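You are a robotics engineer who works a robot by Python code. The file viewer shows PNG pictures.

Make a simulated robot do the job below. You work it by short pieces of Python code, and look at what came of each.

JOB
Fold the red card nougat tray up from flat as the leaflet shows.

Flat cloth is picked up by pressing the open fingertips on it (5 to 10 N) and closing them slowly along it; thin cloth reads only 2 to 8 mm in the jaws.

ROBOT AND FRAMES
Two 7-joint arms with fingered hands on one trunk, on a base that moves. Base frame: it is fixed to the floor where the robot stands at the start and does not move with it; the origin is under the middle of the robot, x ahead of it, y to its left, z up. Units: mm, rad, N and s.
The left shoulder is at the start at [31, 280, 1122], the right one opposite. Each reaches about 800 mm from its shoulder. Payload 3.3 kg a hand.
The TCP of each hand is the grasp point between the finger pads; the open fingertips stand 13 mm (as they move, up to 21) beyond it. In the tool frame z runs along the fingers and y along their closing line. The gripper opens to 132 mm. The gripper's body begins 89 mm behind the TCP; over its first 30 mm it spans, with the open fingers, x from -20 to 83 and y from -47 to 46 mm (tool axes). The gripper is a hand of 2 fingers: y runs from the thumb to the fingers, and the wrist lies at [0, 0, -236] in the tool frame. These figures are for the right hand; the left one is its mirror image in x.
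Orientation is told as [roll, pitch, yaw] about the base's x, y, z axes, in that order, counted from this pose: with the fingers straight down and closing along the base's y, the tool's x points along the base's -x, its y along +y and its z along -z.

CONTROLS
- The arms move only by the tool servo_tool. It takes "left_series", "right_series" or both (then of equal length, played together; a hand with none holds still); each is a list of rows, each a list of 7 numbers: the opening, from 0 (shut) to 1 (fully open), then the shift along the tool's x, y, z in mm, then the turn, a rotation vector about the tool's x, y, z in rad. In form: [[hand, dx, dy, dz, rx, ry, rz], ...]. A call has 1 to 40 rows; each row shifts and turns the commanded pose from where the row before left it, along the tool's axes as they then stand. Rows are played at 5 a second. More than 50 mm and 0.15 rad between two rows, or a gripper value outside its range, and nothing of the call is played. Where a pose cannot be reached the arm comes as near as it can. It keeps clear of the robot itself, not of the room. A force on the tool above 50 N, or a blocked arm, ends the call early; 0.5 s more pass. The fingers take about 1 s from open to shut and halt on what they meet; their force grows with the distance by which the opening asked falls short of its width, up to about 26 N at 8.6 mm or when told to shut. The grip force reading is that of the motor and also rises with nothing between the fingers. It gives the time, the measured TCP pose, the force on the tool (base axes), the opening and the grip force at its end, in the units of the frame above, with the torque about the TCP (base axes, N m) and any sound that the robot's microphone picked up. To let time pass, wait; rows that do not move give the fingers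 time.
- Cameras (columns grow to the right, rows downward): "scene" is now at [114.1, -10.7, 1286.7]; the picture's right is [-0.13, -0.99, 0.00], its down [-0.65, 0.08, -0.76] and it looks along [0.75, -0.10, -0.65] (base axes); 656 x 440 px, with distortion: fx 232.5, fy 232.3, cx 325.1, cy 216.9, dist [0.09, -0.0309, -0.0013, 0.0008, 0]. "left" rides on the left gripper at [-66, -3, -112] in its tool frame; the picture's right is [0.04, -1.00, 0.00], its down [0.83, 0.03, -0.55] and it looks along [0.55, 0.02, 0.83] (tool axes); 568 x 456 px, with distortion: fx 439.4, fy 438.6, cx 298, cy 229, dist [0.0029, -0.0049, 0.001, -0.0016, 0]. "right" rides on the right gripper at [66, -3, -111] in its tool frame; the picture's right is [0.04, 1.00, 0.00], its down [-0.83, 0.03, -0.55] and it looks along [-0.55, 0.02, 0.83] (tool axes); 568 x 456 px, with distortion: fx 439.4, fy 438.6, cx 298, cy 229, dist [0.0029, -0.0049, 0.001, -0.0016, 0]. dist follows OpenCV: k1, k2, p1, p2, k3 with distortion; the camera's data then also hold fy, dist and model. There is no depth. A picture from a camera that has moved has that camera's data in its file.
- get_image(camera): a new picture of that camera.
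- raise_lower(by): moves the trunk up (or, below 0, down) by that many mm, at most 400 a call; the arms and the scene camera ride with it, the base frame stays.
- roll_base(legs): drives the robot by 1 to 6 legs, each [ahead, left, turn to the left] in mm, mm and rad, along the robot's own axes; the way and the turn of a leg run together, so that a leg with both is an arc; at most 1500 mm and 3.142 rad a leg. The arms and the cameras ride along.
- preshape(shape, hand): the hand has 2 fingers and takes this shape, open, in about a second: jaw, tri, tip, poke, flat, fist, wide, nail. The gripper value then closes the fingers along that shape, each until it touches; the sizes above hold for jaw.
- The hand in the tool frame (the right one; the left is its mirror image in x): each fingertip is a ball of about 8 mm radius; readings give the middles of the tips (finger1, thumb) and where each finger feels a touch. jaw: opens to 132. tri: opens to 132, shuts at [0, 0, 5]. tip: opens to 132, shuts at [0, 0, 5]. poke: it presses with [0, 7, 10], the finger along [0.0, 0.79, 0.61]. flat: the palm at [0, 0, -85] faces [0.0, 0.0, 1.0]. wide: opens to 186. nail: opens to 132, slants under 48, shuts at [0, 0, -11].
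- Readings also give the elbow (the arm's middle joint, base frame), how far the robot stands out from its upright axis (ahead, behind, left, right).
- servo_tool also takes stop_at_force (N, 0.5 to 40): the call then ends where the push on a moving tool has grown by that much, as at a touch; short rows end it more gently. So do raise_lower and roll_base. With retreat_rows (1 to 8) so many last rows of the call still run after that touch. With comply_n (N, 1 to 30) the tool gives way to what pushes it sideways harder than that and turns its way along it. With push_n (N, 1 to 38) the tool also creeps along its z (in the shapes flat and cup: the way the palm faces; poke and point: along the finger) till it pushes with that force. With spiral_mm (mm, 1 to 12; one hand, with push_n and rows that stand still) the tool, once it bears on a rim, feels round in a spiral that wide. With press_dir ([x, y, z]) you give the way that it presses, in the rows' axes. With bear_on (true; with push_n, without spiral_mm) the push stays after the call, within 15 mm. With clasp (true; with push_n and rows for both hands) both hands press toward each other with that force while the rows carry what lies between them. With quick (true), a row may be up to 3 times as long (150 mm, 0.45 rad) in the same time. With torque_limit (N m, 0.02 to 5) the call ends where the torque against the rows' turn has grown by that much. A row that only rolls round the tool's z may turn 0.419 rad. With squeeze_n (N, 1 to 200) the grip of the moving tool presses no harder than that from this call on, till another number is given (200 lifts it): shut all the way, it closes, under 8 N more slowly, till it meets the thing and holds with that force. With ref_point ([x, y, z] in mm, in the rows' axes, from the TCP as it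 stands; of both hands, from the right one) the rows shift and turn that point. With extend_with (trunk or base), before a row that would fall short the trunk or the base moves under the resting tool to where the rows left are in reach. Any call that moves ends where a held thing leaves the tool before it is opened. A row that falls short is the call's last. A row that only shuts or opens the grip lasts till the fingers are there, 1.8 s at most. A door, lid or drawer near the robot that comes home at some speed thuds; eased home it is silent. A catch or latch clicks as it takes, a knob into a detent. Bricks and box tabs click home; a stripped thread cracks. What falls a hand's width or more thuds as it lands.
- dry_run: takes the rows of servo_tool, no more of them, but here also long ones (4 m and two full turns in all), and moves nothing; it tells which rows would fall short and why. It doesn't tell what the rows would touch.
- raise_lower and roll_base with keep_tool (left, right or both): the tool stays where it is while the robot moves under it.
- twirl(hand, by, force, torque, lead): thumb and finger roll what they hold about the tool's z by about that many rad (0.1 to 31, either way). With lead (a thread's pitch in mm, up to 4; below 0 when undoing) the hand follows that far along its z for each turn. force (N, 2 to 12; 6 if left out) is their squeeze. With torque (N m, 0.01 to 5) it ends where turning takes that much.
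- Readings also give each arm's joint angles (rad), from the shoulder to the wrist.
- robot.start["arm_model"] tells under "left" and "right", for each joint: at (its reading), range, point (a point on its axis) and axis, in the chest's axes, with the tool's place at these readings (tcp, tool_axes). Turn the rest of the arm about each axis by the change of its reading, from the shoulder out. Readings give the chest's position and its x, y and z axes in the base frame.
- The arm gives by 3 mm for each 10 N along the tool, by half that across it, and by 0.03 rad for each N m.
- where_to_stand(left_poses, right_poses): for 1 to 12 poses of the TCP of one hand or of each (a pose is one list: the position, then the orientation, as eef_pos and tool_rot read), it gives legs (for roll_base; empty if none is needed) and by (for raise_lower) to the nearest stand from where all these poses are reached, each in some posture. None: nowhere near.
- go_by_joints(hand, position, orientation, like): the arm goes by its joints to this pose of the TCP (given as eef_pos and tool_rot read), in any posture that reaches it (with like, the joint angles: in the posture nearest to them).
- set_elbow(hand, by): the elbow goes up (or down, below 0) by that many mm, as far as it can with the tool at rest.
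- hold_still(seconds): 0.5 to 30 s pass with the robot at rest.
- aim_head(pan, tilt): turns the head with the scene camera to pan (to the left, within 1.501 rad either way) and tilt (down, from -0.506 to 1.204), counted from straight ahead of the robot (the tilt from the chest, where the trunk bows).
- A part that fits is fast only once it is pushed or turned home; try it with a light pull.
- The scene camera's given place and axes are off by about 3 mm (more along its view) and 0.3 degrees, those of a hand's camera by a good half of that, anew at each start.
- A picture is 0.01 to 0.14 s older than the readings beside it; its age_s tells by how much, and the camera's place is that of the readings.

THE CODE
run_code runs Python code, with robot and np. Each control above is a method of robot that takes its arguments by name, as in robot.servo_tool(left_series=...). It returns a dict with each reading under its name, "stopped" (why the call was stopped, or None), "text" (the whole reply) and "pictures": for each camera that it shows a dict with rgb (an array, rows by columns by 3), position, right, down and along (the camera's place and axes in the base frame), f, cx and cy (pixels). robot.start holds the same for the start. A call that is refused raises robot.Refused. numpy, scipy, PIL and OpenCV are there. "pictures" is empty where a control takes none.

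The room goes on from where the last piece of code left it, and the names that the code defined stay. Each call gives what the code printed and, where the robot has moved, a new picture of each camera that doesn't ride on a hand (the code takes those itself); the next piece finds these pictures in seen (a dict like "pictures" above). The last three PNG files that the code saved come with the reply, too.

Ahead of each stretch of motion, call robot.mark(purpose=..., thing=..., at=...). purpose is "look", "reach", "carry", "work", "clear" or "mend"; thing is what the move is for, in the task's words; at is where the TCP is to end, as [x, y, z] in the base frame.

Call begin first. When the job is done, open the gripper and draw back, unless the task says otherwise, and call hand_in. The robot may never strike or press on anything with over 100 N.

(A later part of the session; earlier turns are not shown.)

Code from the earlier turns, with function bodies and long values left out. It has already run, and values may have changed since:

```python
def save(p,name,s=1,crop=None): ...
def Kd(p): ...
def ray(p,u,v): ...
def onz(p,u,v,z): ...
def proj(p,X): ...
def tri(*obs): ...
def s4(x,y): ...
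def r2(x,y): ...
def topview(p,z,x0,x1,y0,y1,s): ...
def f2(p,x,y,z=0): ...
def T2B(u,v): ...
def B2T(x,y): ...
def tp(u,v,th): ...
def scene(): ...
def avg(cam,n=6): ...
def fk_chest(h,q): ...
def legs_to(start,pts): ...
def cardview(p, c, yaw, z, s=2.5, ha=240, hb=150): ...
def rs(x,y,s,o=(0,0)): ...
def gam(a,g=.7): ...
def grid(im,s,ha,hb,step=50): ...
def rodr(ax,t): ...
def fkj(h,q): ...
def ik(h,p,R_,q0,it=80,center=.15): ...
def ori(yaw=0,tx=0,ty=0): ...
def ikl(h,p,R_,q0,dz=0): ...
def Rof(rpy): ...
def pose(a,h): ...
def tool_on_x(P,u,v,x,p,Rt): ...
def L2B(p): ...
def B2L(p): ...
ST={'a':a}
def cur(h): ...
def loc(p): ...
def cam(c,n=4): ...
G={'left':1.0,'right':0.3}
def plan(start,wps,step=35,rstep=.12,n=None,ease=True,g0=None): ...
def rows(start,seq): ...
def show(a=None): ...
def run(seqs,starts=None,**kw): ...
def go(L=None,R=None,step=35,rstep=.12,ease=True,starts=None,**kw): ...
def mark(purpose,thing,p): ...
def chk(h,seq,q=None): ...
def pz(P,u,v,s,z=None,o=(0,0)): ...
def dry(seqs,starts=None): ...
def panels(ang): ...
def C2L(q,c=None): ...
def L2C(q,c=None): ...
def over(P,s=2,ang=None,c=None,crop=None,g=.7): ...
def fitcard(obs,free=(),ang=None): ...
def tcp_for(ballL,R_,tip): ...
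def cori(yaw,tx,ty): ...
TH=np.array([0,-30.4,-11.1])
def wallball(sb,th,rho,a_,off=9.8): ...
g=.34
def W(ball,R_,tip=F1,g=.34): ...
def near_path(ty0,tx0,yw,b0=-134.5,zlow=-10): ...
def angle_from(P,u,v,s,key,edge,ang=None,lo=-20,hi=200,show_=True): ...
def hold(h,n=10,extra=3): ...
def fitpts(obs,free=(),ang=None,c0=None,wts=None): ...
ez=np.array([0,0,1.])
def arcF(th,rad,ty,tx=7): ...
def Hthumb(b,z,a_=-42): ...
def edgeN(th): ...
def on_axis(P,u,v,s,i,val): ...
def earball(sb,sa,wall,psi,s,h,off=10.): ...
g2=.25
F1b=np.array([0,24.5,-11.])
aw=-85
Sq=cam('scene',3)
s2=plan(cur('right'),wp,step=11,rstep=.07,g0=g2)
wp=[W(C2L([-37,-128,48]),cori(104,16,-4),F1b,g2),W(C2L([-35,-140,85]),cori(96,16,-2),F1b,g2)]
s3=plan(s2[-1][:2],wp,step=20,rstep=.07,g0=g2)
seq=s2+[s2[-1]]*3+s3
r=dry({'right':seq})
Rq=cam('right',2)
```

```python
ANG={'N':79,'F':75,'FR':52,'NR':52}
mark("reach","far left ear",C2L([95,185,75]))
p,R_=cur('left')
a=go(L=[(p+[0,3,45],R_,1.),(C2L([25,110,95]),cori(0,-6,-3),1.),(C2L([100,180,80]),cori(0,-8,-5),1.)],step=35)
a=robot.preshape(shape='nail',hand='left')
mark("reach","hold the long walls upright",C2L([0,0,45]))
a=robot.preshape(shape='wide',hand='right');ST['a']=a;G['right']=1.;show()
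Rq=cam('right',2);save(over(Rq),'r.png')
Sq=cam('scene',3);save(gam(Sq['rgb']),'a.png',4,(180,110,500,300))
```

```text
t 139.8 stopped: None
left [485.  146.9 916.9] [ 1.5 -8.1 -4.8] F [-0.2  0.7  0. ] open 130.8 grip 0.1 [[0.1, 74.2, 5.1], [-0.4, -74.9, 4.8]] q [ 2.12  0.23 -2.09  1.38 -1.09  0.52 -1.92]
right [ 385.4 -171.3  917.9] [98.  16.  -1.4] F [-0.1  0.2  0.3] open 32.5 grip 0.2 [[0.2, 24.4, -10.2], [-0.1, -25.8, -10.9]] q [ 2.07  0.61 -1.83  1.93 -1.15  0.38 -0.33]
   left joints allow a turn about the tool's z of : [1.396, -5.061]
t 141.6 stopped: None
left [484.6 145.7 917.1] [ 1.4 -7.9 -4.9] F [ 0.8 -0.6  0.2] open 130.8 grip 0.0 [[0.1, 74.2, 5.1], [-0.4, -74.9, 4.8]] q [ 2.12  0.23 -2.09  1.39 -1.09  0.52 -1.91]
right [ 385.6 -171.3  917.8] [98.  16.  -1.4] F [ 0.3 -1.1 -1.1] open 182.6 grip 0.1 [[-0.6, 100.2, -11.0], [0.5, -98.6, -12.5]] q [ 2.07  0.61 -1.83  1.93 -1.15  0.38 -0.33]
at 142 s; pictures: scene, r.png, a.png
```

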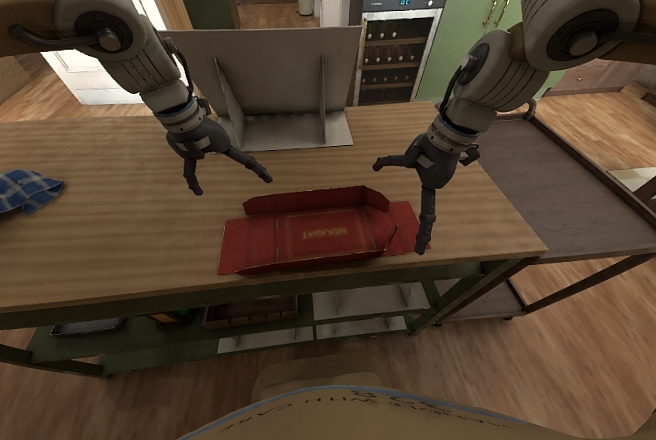

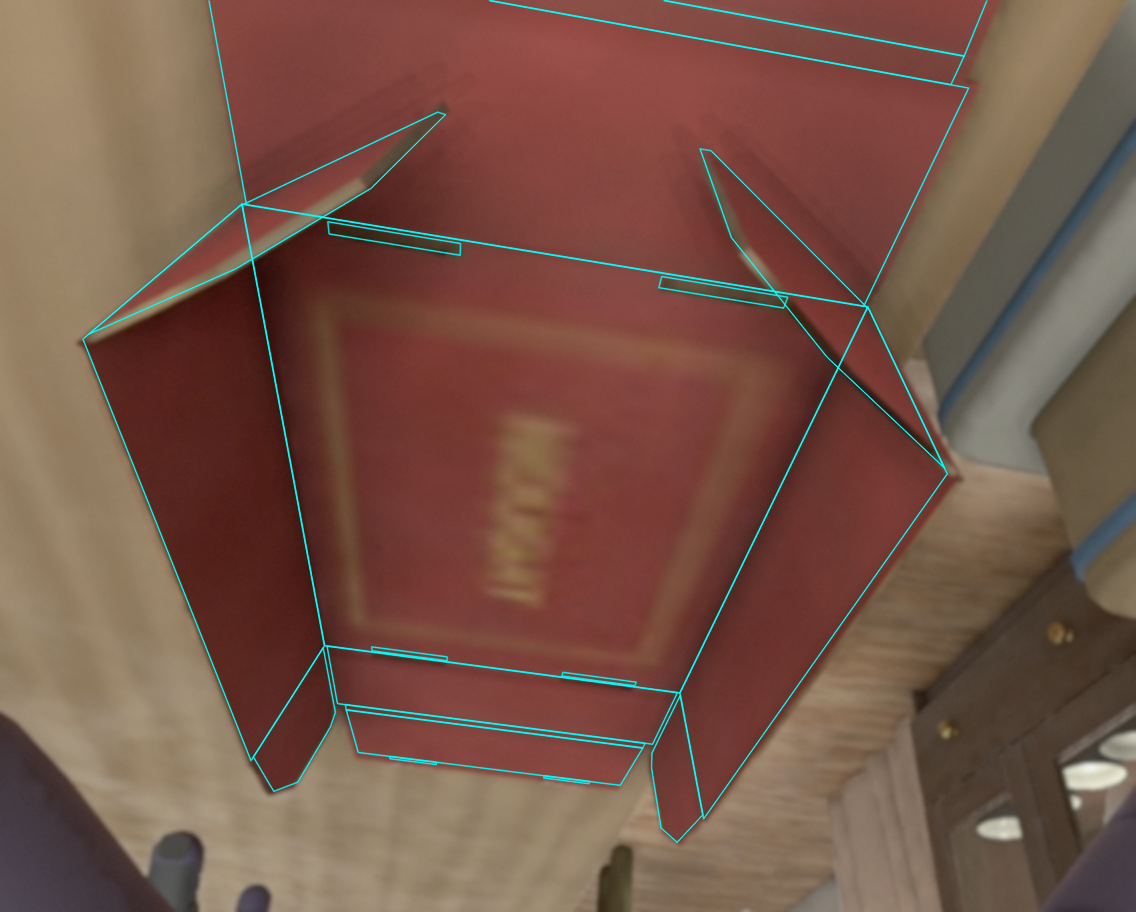

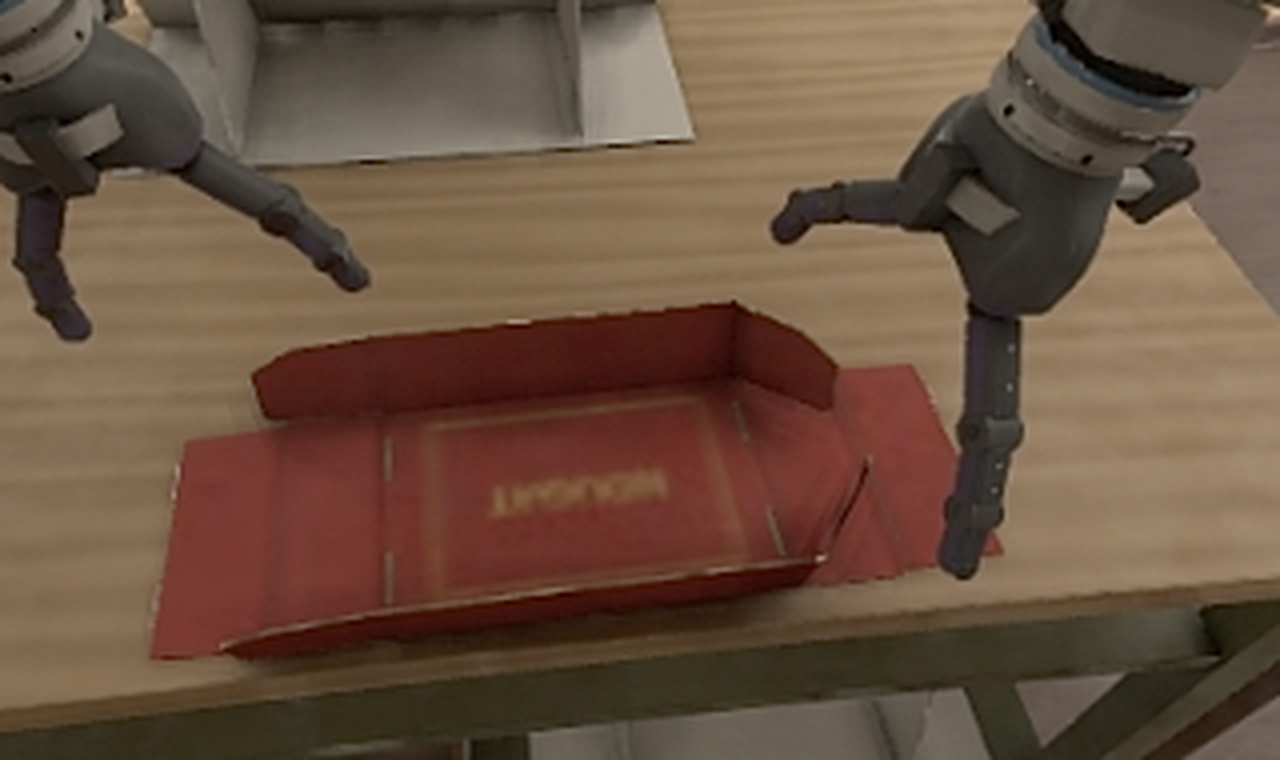

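```python
WB=np.array([0,0.8,-11.7]);DIPT=np.array([0,-50.,-18.])
Rg=cori(90,14,0)
wr=[(tcp_for(C2L([1.7,-60,88]),Rg,WB),Rg,1.),(tcp_for(C2L([1.7,-4,68]),Rg,WB),Rg,1.),(tcp_for(C2L([1.7,-2,54]),Rg,WB),Rg,1.)]
Rl=cori(0,-8,-4)
wl=[(tcp_for(C2L([108,146,55]),Rl,DIPT),Rl,.45),(tcp_for(C2L([106,145,32]),Rl,DIPT),Rl,.34)]
n=12
sl=plan(cur('left'),wl,n=n,g0=1.);sr=plan(cur('right'),wr,n=n,g0=1.)
r=dry({'left':sl,'right':sr})
if 'every row is in reach' in r['text']: a=run({'left':sl,'right':sr})
Rq=cam('right',2);save(over(Rq),'r.png');Lq=cam('left',2);save(over(Lq),'l.png')
Sq=cam('scene',3);save(gam(Sq['rgb']),'a.png',4,(180,110,500,300))
def tips(h):
    p,R_=cur(h);return [L2C(p+R_@np.array(t)).round(1) for t in ST['a'][h+'_fingertips']]
print(tips('right'),tips('left'))
```

```text
DRY every row is in reach
left fingertips at the last pose, as now bent (base frame): [[804.0, 309.0, 834.0], [753.0, 171.0, 855.0]]
right fingertips at the last pose, as now bent (base frame): [[519.0, 130.0, 895.0], [706.0, 61.0, 896.0]]
t 145.2 stopped: None
left [493.2 159.  848.2] [ 1.8 -7.9 -4.4] F [-0.3 -0.   0.9] open 42.3 grip 0.1 [[0.0, 30.4, -11.1], [-0.3, -30.9, -11.4]] q [ 1.97  0.24 -2.14  1.35 -1.    0.42 -1.94]
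right [393.6 -37.6 884.5] [91.4 13.7  0.4] F [-0.1 -0.2 -0.8] open 185.2 grip 0.1 [[0.1, 101.1, -11.9], [0.5, -102.1, -14.8]] q [ 1.94  0.15 -1.79  1.6  -1.14  0.33 -0.07]
   left joints allow a turn about the tool's z of : [1.222, -5.236]
   right joints allow a turn about the tool's z of : [3.142, -3.316]
[array([-98.3,  -2. ,  54.3]), array([104.9,  -4.2,  56.9])] [array([107.7, 225.5,  13.1]), array([107.4, 164.9,  22. ])]
at 145 s; pictures: scene, r.png, l.png, a.png
```

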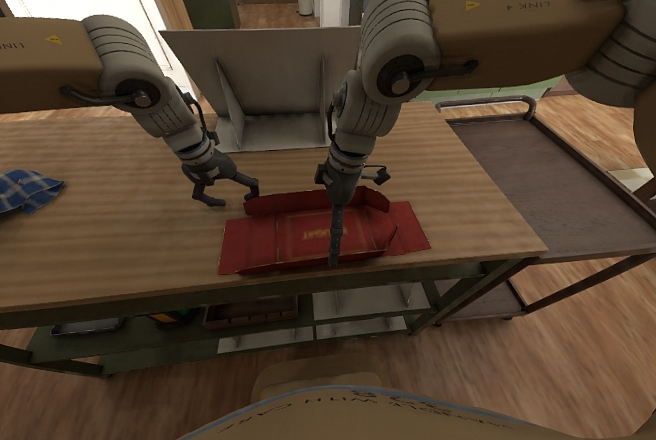

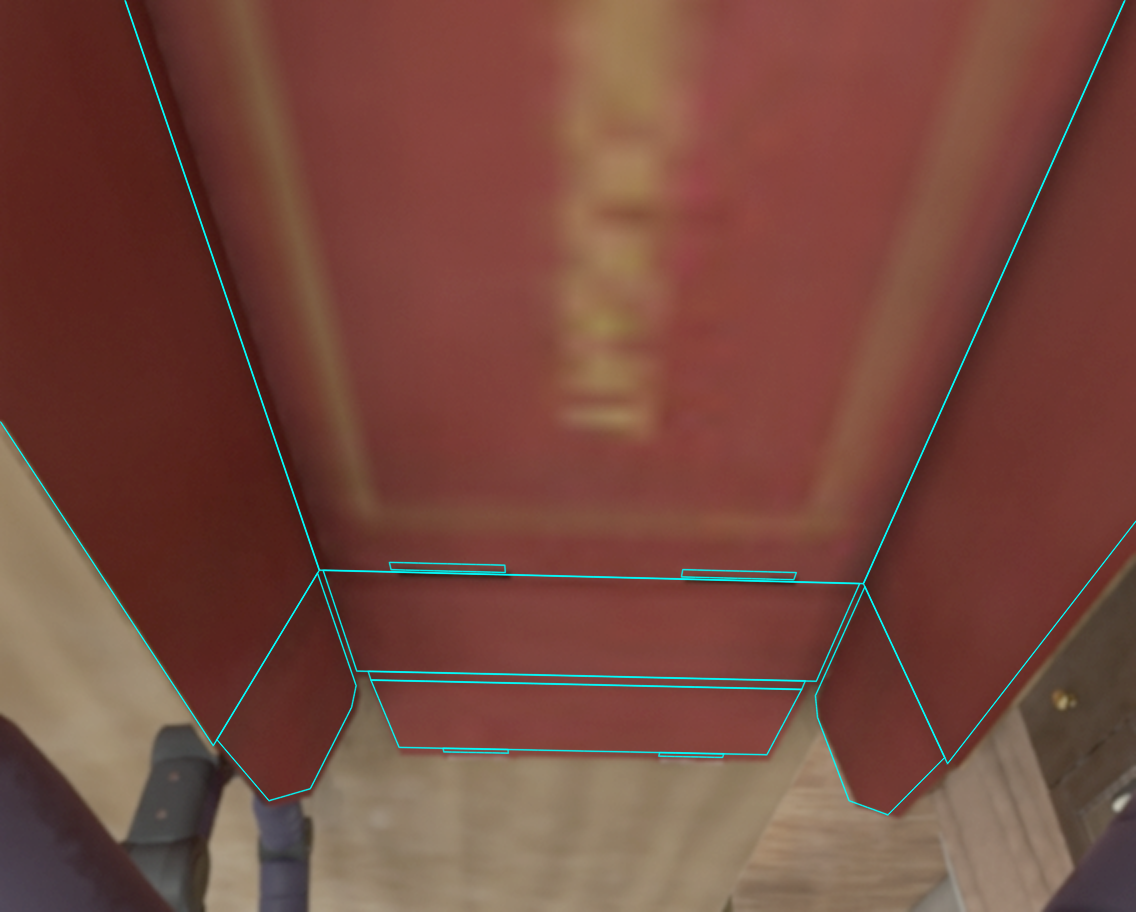

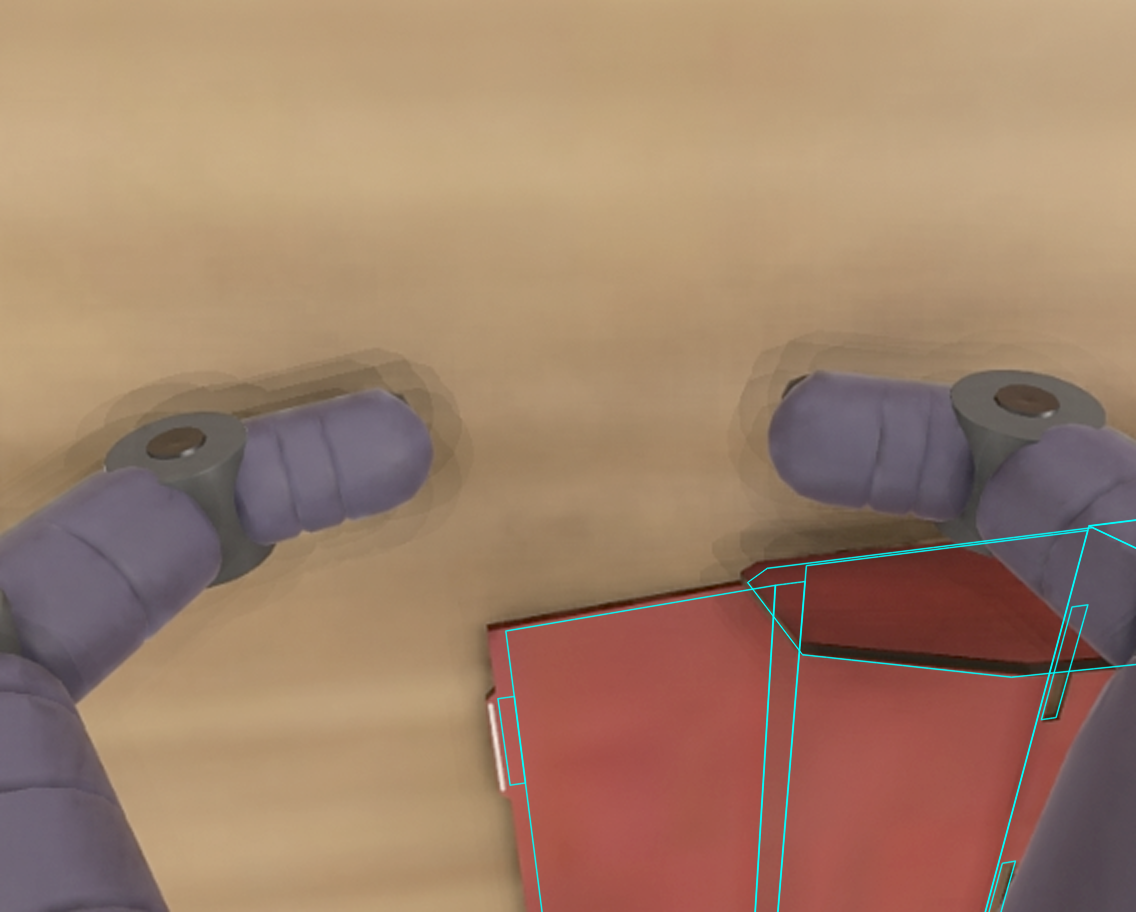

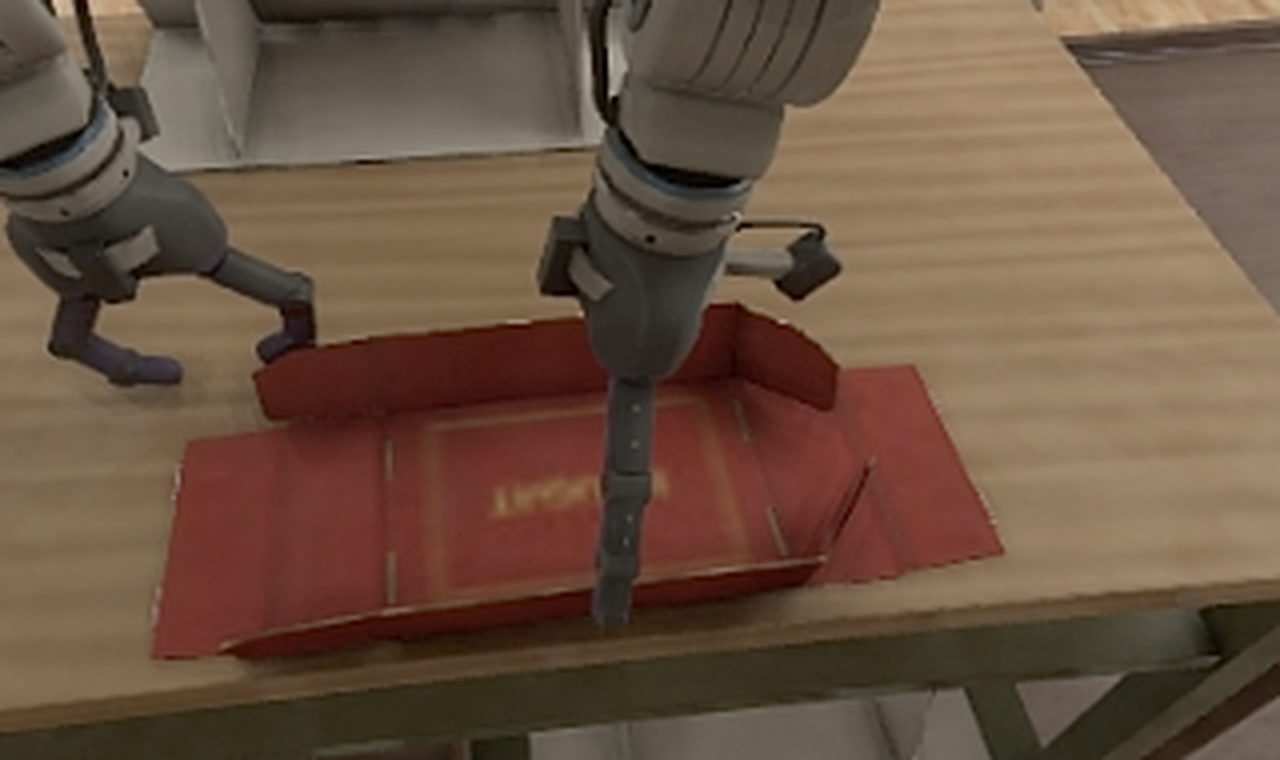

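```python
p,R_=cur('right');eb=C2L([1,0,0])-C2L([0,0,0]);ea=C2L([0,1,0])-C2L([0,0,0])
q=p-10*ez-1.5*eb
mark("work","hold the long walls upright",q)
a=run({'right':[(p-4*ez-1*eb,R_,1.),(p-8*ez-1.5*eb,R_,1.),(q,R_,.97),(q,R_,.76)]+[(q,R_,.76)]*4},squeeze_n=4)
print(tips('right'))
Rq=cam('right',2);save(over(Rq,ang={'N':90,'F':90,'FR':52,'NR':52}),'r.png');Lq=cam('left',2);save(over(Lq,ang={'N':90,'F':90,'FR':52,'NR':52}),'l.png')
Sq=cam('scene',3);save(gam(Sq['rgb']),'a.png',4,(180,110,500,300))
```

```text
t 147.7 stopped: None
left [493.3 159.1 848.2] [ 1.8 -7.9 -4.5] F [-0.2  0.6 -0.5] open 42.7 grip 0.0 [[0.0, 30.4, -11.1], [-0.3, -30.9, -11.4]] q [ 1.97  0.24 -2.14  1.35 -1.    0.42 -1.94]
right [393.1 -37.8 875.2] [91.4 13.7  0.4] F [-0.5  0.   1.1] open 161.8 grip 4.5 [[0.2, 86.1, -3.4], [-0.4, -89.6, -5.0]] q [ 1.92  0.15 -1.79  1.62 -1.13  0.31 -0.07]
   left_mean force : [0.1, 0.02, 0.02]
   right_mean force : [0.02, -0.02, 1.32]
   right_touch : [[-0.1, 74.8, -17.7], [0.1, -78.6, -17.8]]
   right joints allow a turn about the tool's z of : [3.142, -3.316]
[array([-83.8,  -0.5,  36.7]), array([91.9, -1.2, 38.3])]
at 149 s; pictures: scene, r.png, l.png, a.png
```

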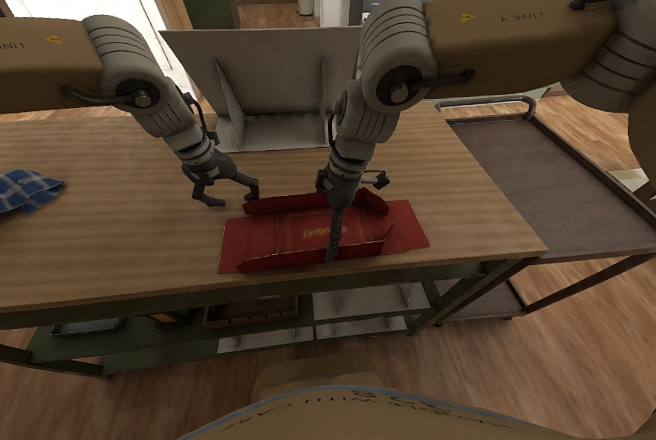

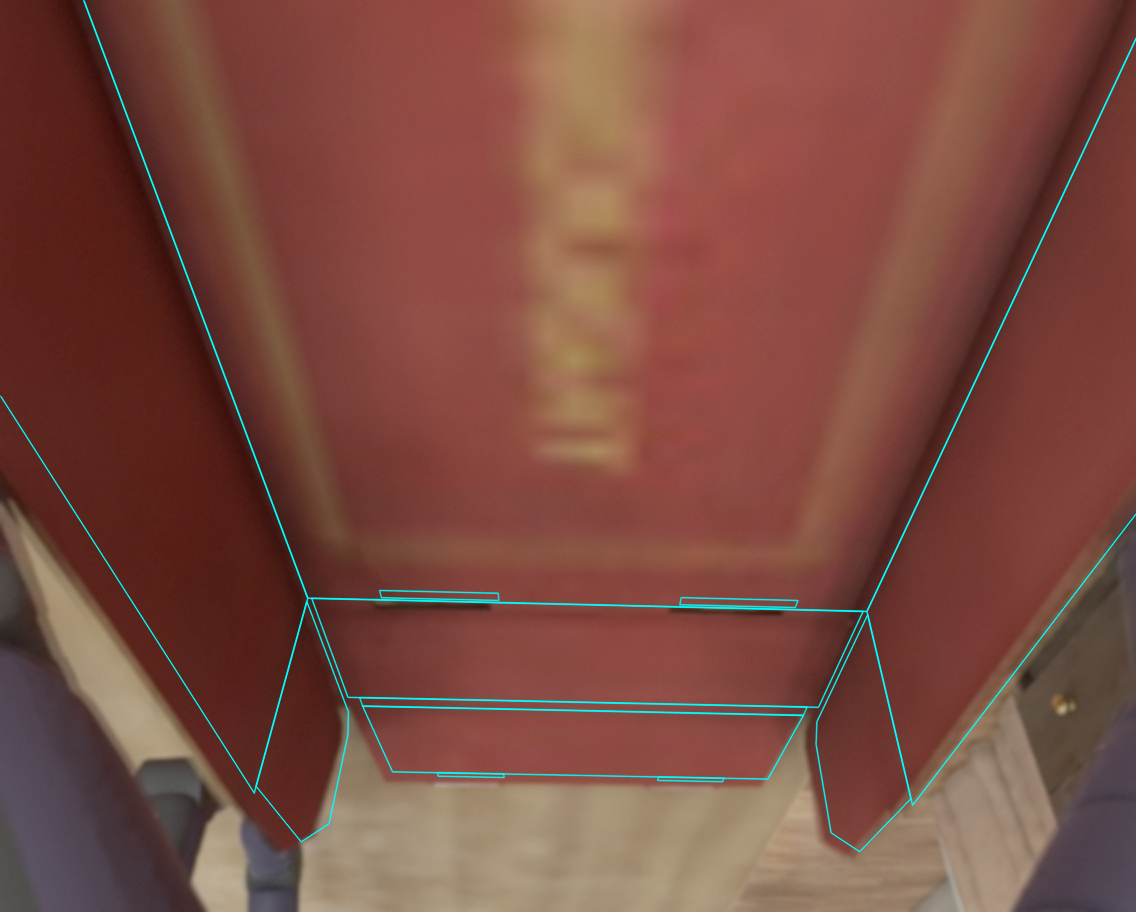

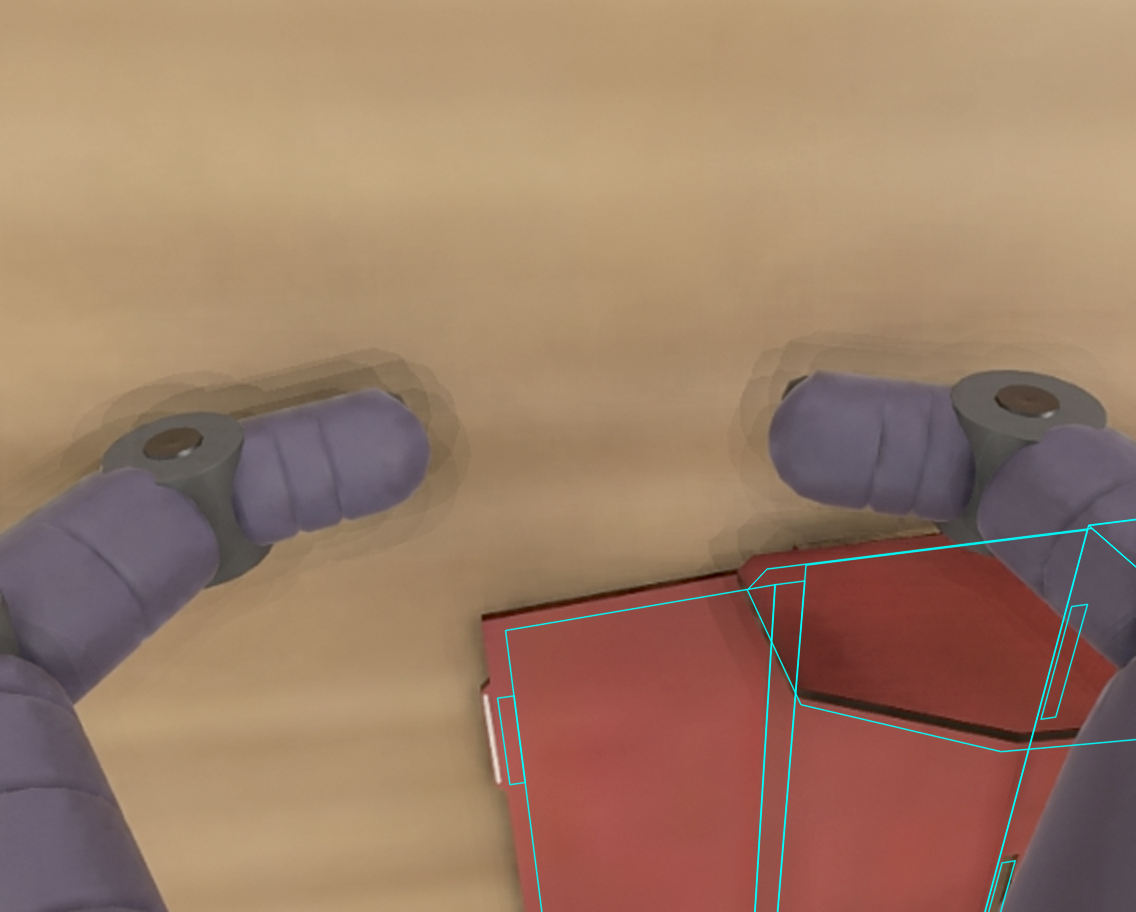

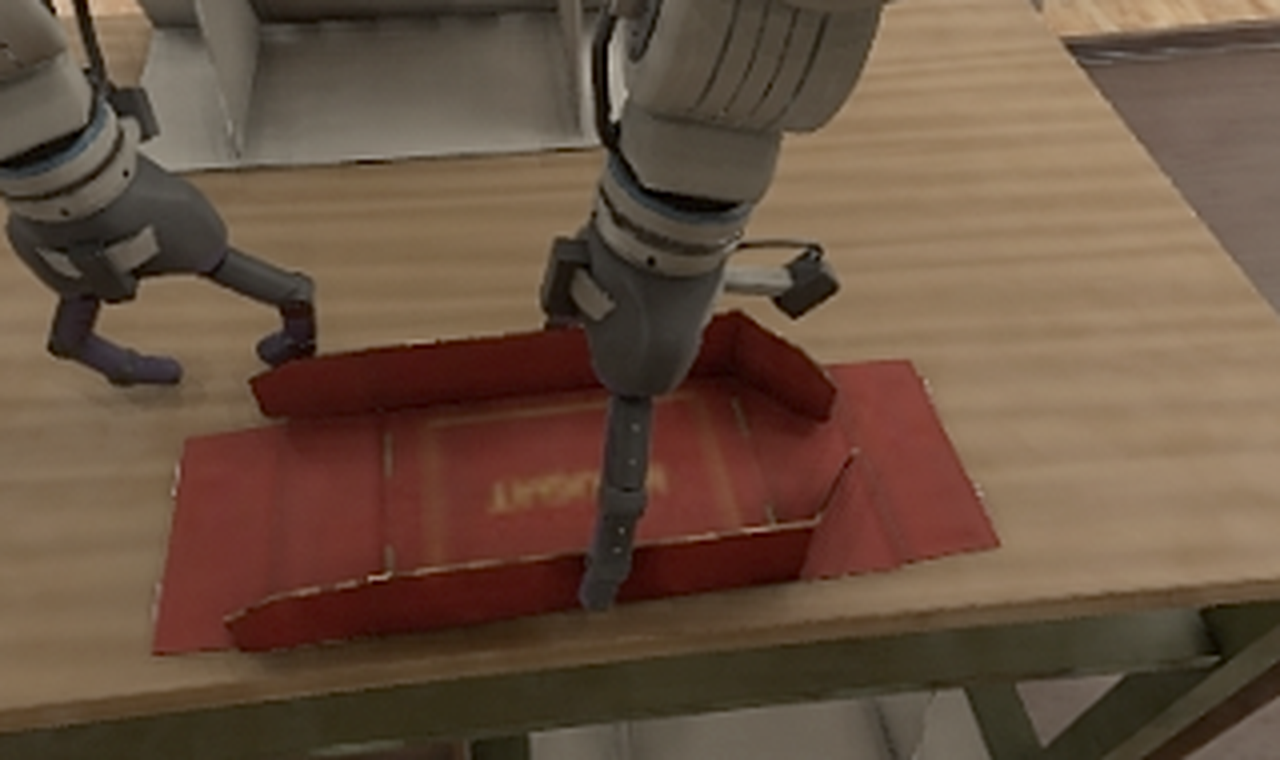

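```python
p,R_=cur('right')
a=run({'right':[(p,R_,.74)]*4},squeeze_n=8)
print(tips('right'))
Rq=cam('right',2);Lq=cam('left',2)
save(gam(Rq['rgb']),'r.png',2);save(gam(Lq['rgb']),'l.png',2)
```

```text
t 149.9 stopped: None
left [493.1 159.1 848.1] [ 1.8 -7.9 -4.4] F [-0.2  0.1 -0.8] open 42.7 grip 0.0 [[0.0, 30.4, -11.1], [-0.3, -30.9, -11.4]] q [ 1.97  0.24 -2.14  1.35 -1.    0.42 -1.94]
right [391.6 -37.5 877.9] [91.5 13.9  0.4] F [-0.9  0.3  9.1] open 135.7 grip 0.4 [[-0.3, 76.8, 4.0], [0.5, -81.1, 2.1]] q [ 1.92  0.15 -1.79  1.61 -1.13  0.32 -0.07]
   left_mean force : [0.02, -0.31, -0.28]
   right_mean force : [-0.61, -0.36, 6.88]
   right_touch : [[0.7, 65.9, -17.0], [1.3, -69.2, -17.5]]
   right joints allow a turn about the tool's z of : [3.142, -3.316]
[array([-76. ,   2.1,  32.4]), array([81.9,  0.2, 33.9])]
at 150 s; pictures: scene, r.png, l.png
```

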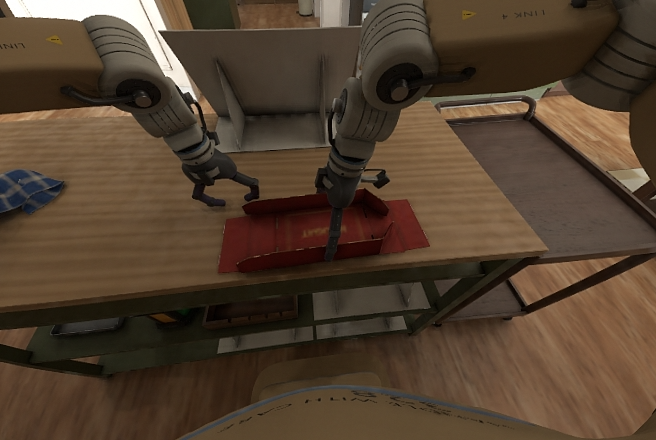

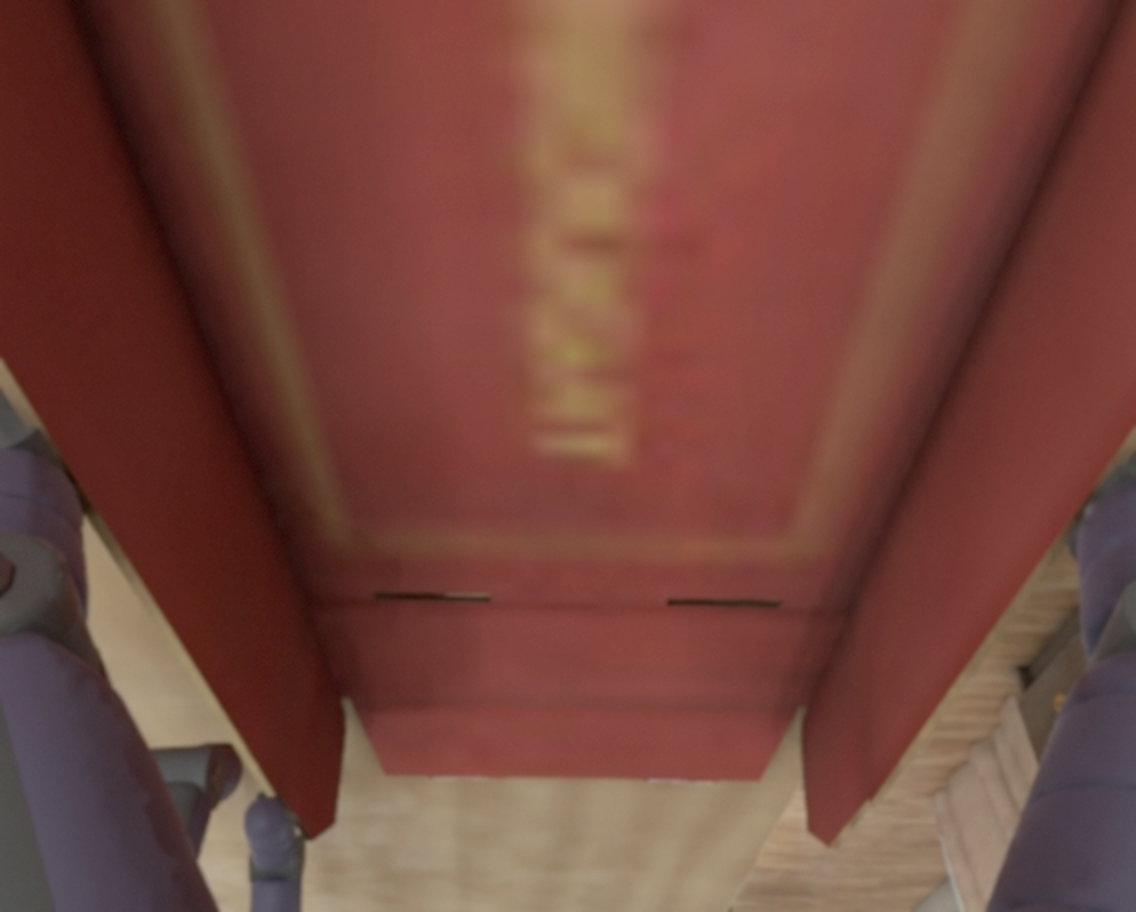

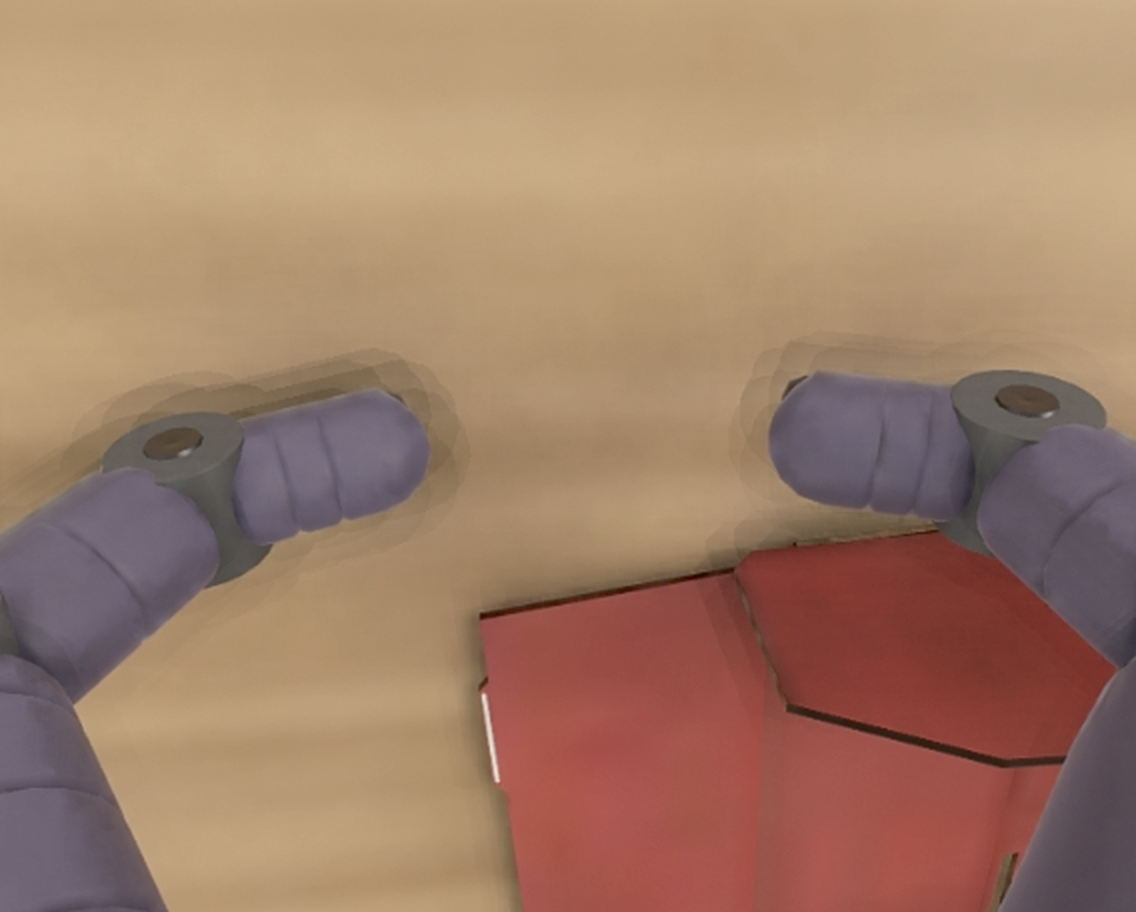

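```python
Sq0=Sq;Sq=cam('scene',6)
save(np.vstack([gam(Sq0['rgb'][180:280,300:445],.55),gam(Sq['rgb'][180:280,300:445],.55)]),'a.png',7)
CARD,an=fitpts([(Rq,374,595,2,(53.5,100.6,0)),(Rq,490,597,2,(23.4,100.6,0)),(Rq,668,601,2,(-23.4,100.6,0)),(Rq,781,604,2,(-53.5,100.6,0)),(Rq,272,797,2,('F',2)),(Rq,869,800,2,('N',2))],['N','F'],{'N':95,'F':95})
save(over(Rq,ang=an),'r.png')
```

```text
fit [395.5 -34.1   3.   96.8  95.7] res mm [-0.2  0.7 -0.3  0.6  0.   0.2  0.6 -0.1 -0.1 -1.3  0.  -0.2]
at 150 s; pictures: a.png, r.png
```

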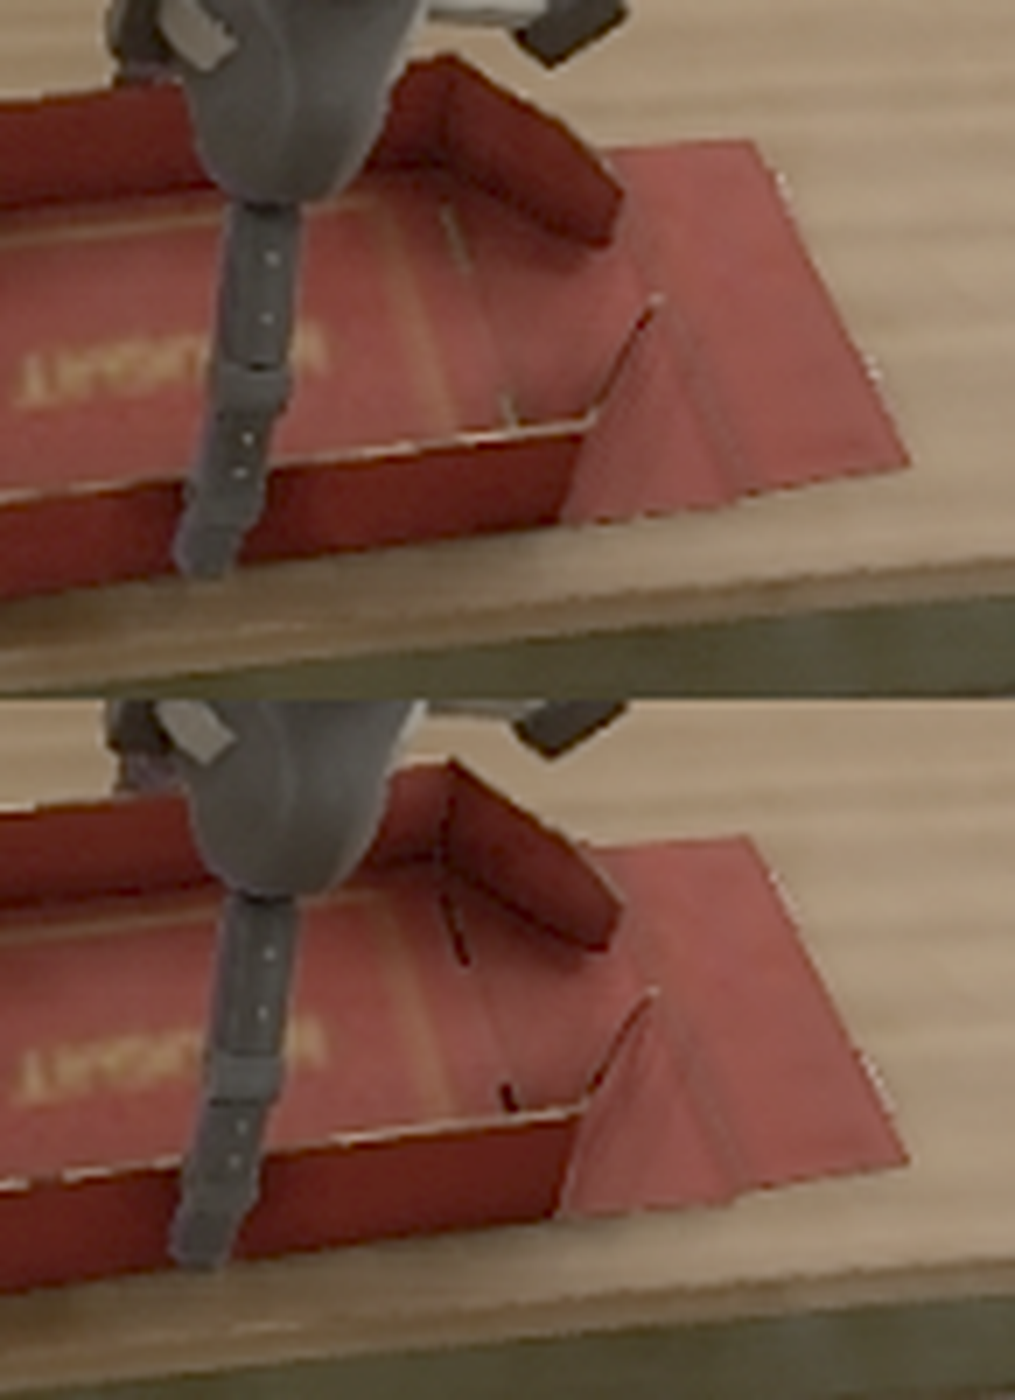

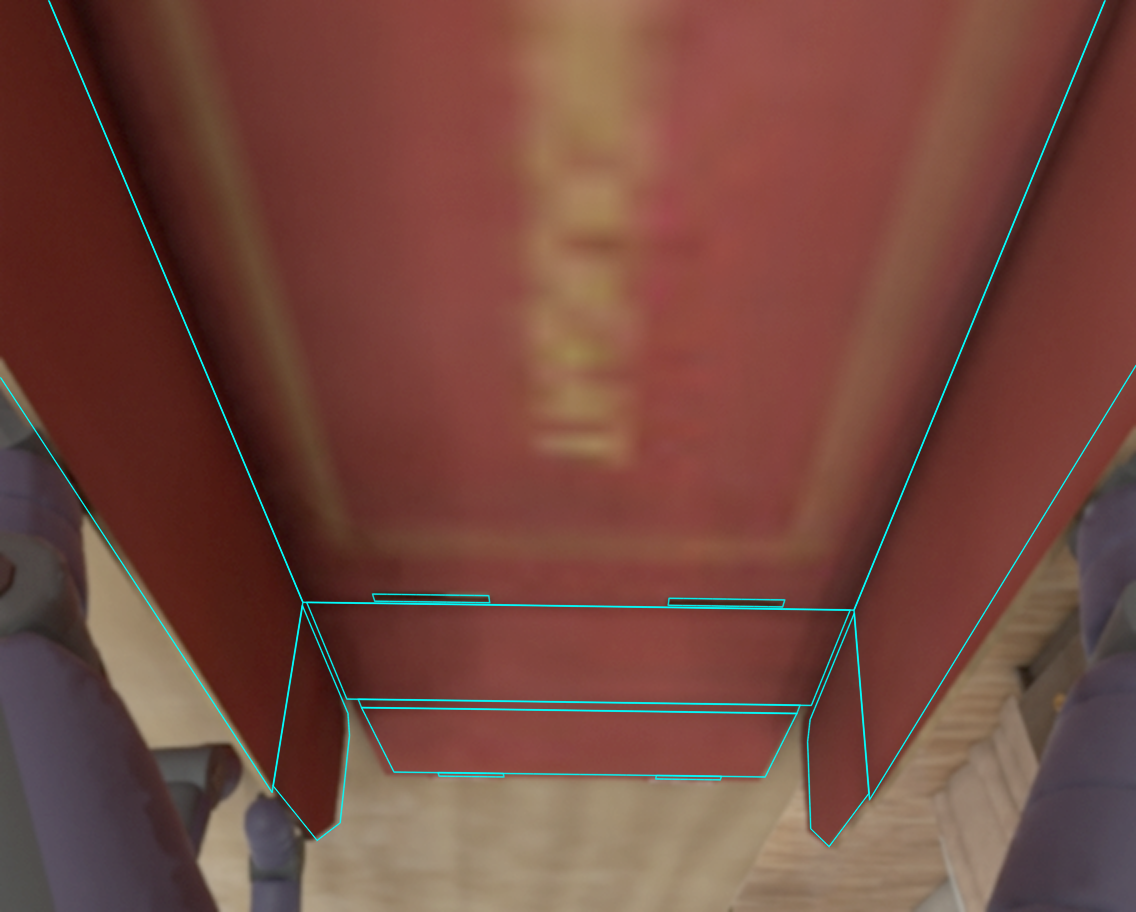

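```python
p,R_=cur('right')
a=run({'right':[(p-1*ez,R_,.797)]*7},squeeze_n=6,push_n=5,press_dir=[float(x) for x in R_.T@-ez],bear_on=True)
print(tips('right'))
Rq=cam('right',2);Lq=cam('left',2)
save(over(Rq,ang={'N':92,'F':92}),'r.png');save(over(Lq,ang={'N':92,'F':92}),'l.png')
Sq=cam('scene',3);save(gam(Sq['rgb']),'a.png',4,(180,110,500,300))
```

```text
t 152.0 stopped: None
left [493.2 159.1 848.3] [ 1.8 -7.9 -4.5] F [-1.2  0.2 -0.2] open 42.7 grip 0.2 [[0.0, 30.4, -11.1], [-0.3, -30.9, -11.4]] q [ 1.97  0.24 -2.14  1.35 -1.    0.42 -1.94]
right [391.9 -37.6 877.5] [91.5 13.9  0.2] F [0.2 1.1 7.3] open 140.3 grip 2.3 [[-0.5, 76.9, 3.6], [-0.1, -78.8, 2.6]] q [ 1.92  0.15 -1.79  1.62 -1.13  0.31 -0.06]
   left_mean force : [-0.2, 0.11, 0.11]
   right_mean force : [0.16, 0.16, 2.37]
   right_still pressing with : 5
   right_touch : [[0.4, 66.7, -17.9], [1.2, -67.8, -16.4]]
   right joints allow a turn about the tool's z of : [3.142, -3.316]
[array([-80.5,   0.3,  32.2]), array([75.1, -4.7, 33.4])]
at 152 s; pictures: scene, r.png, l.png, a.png
```

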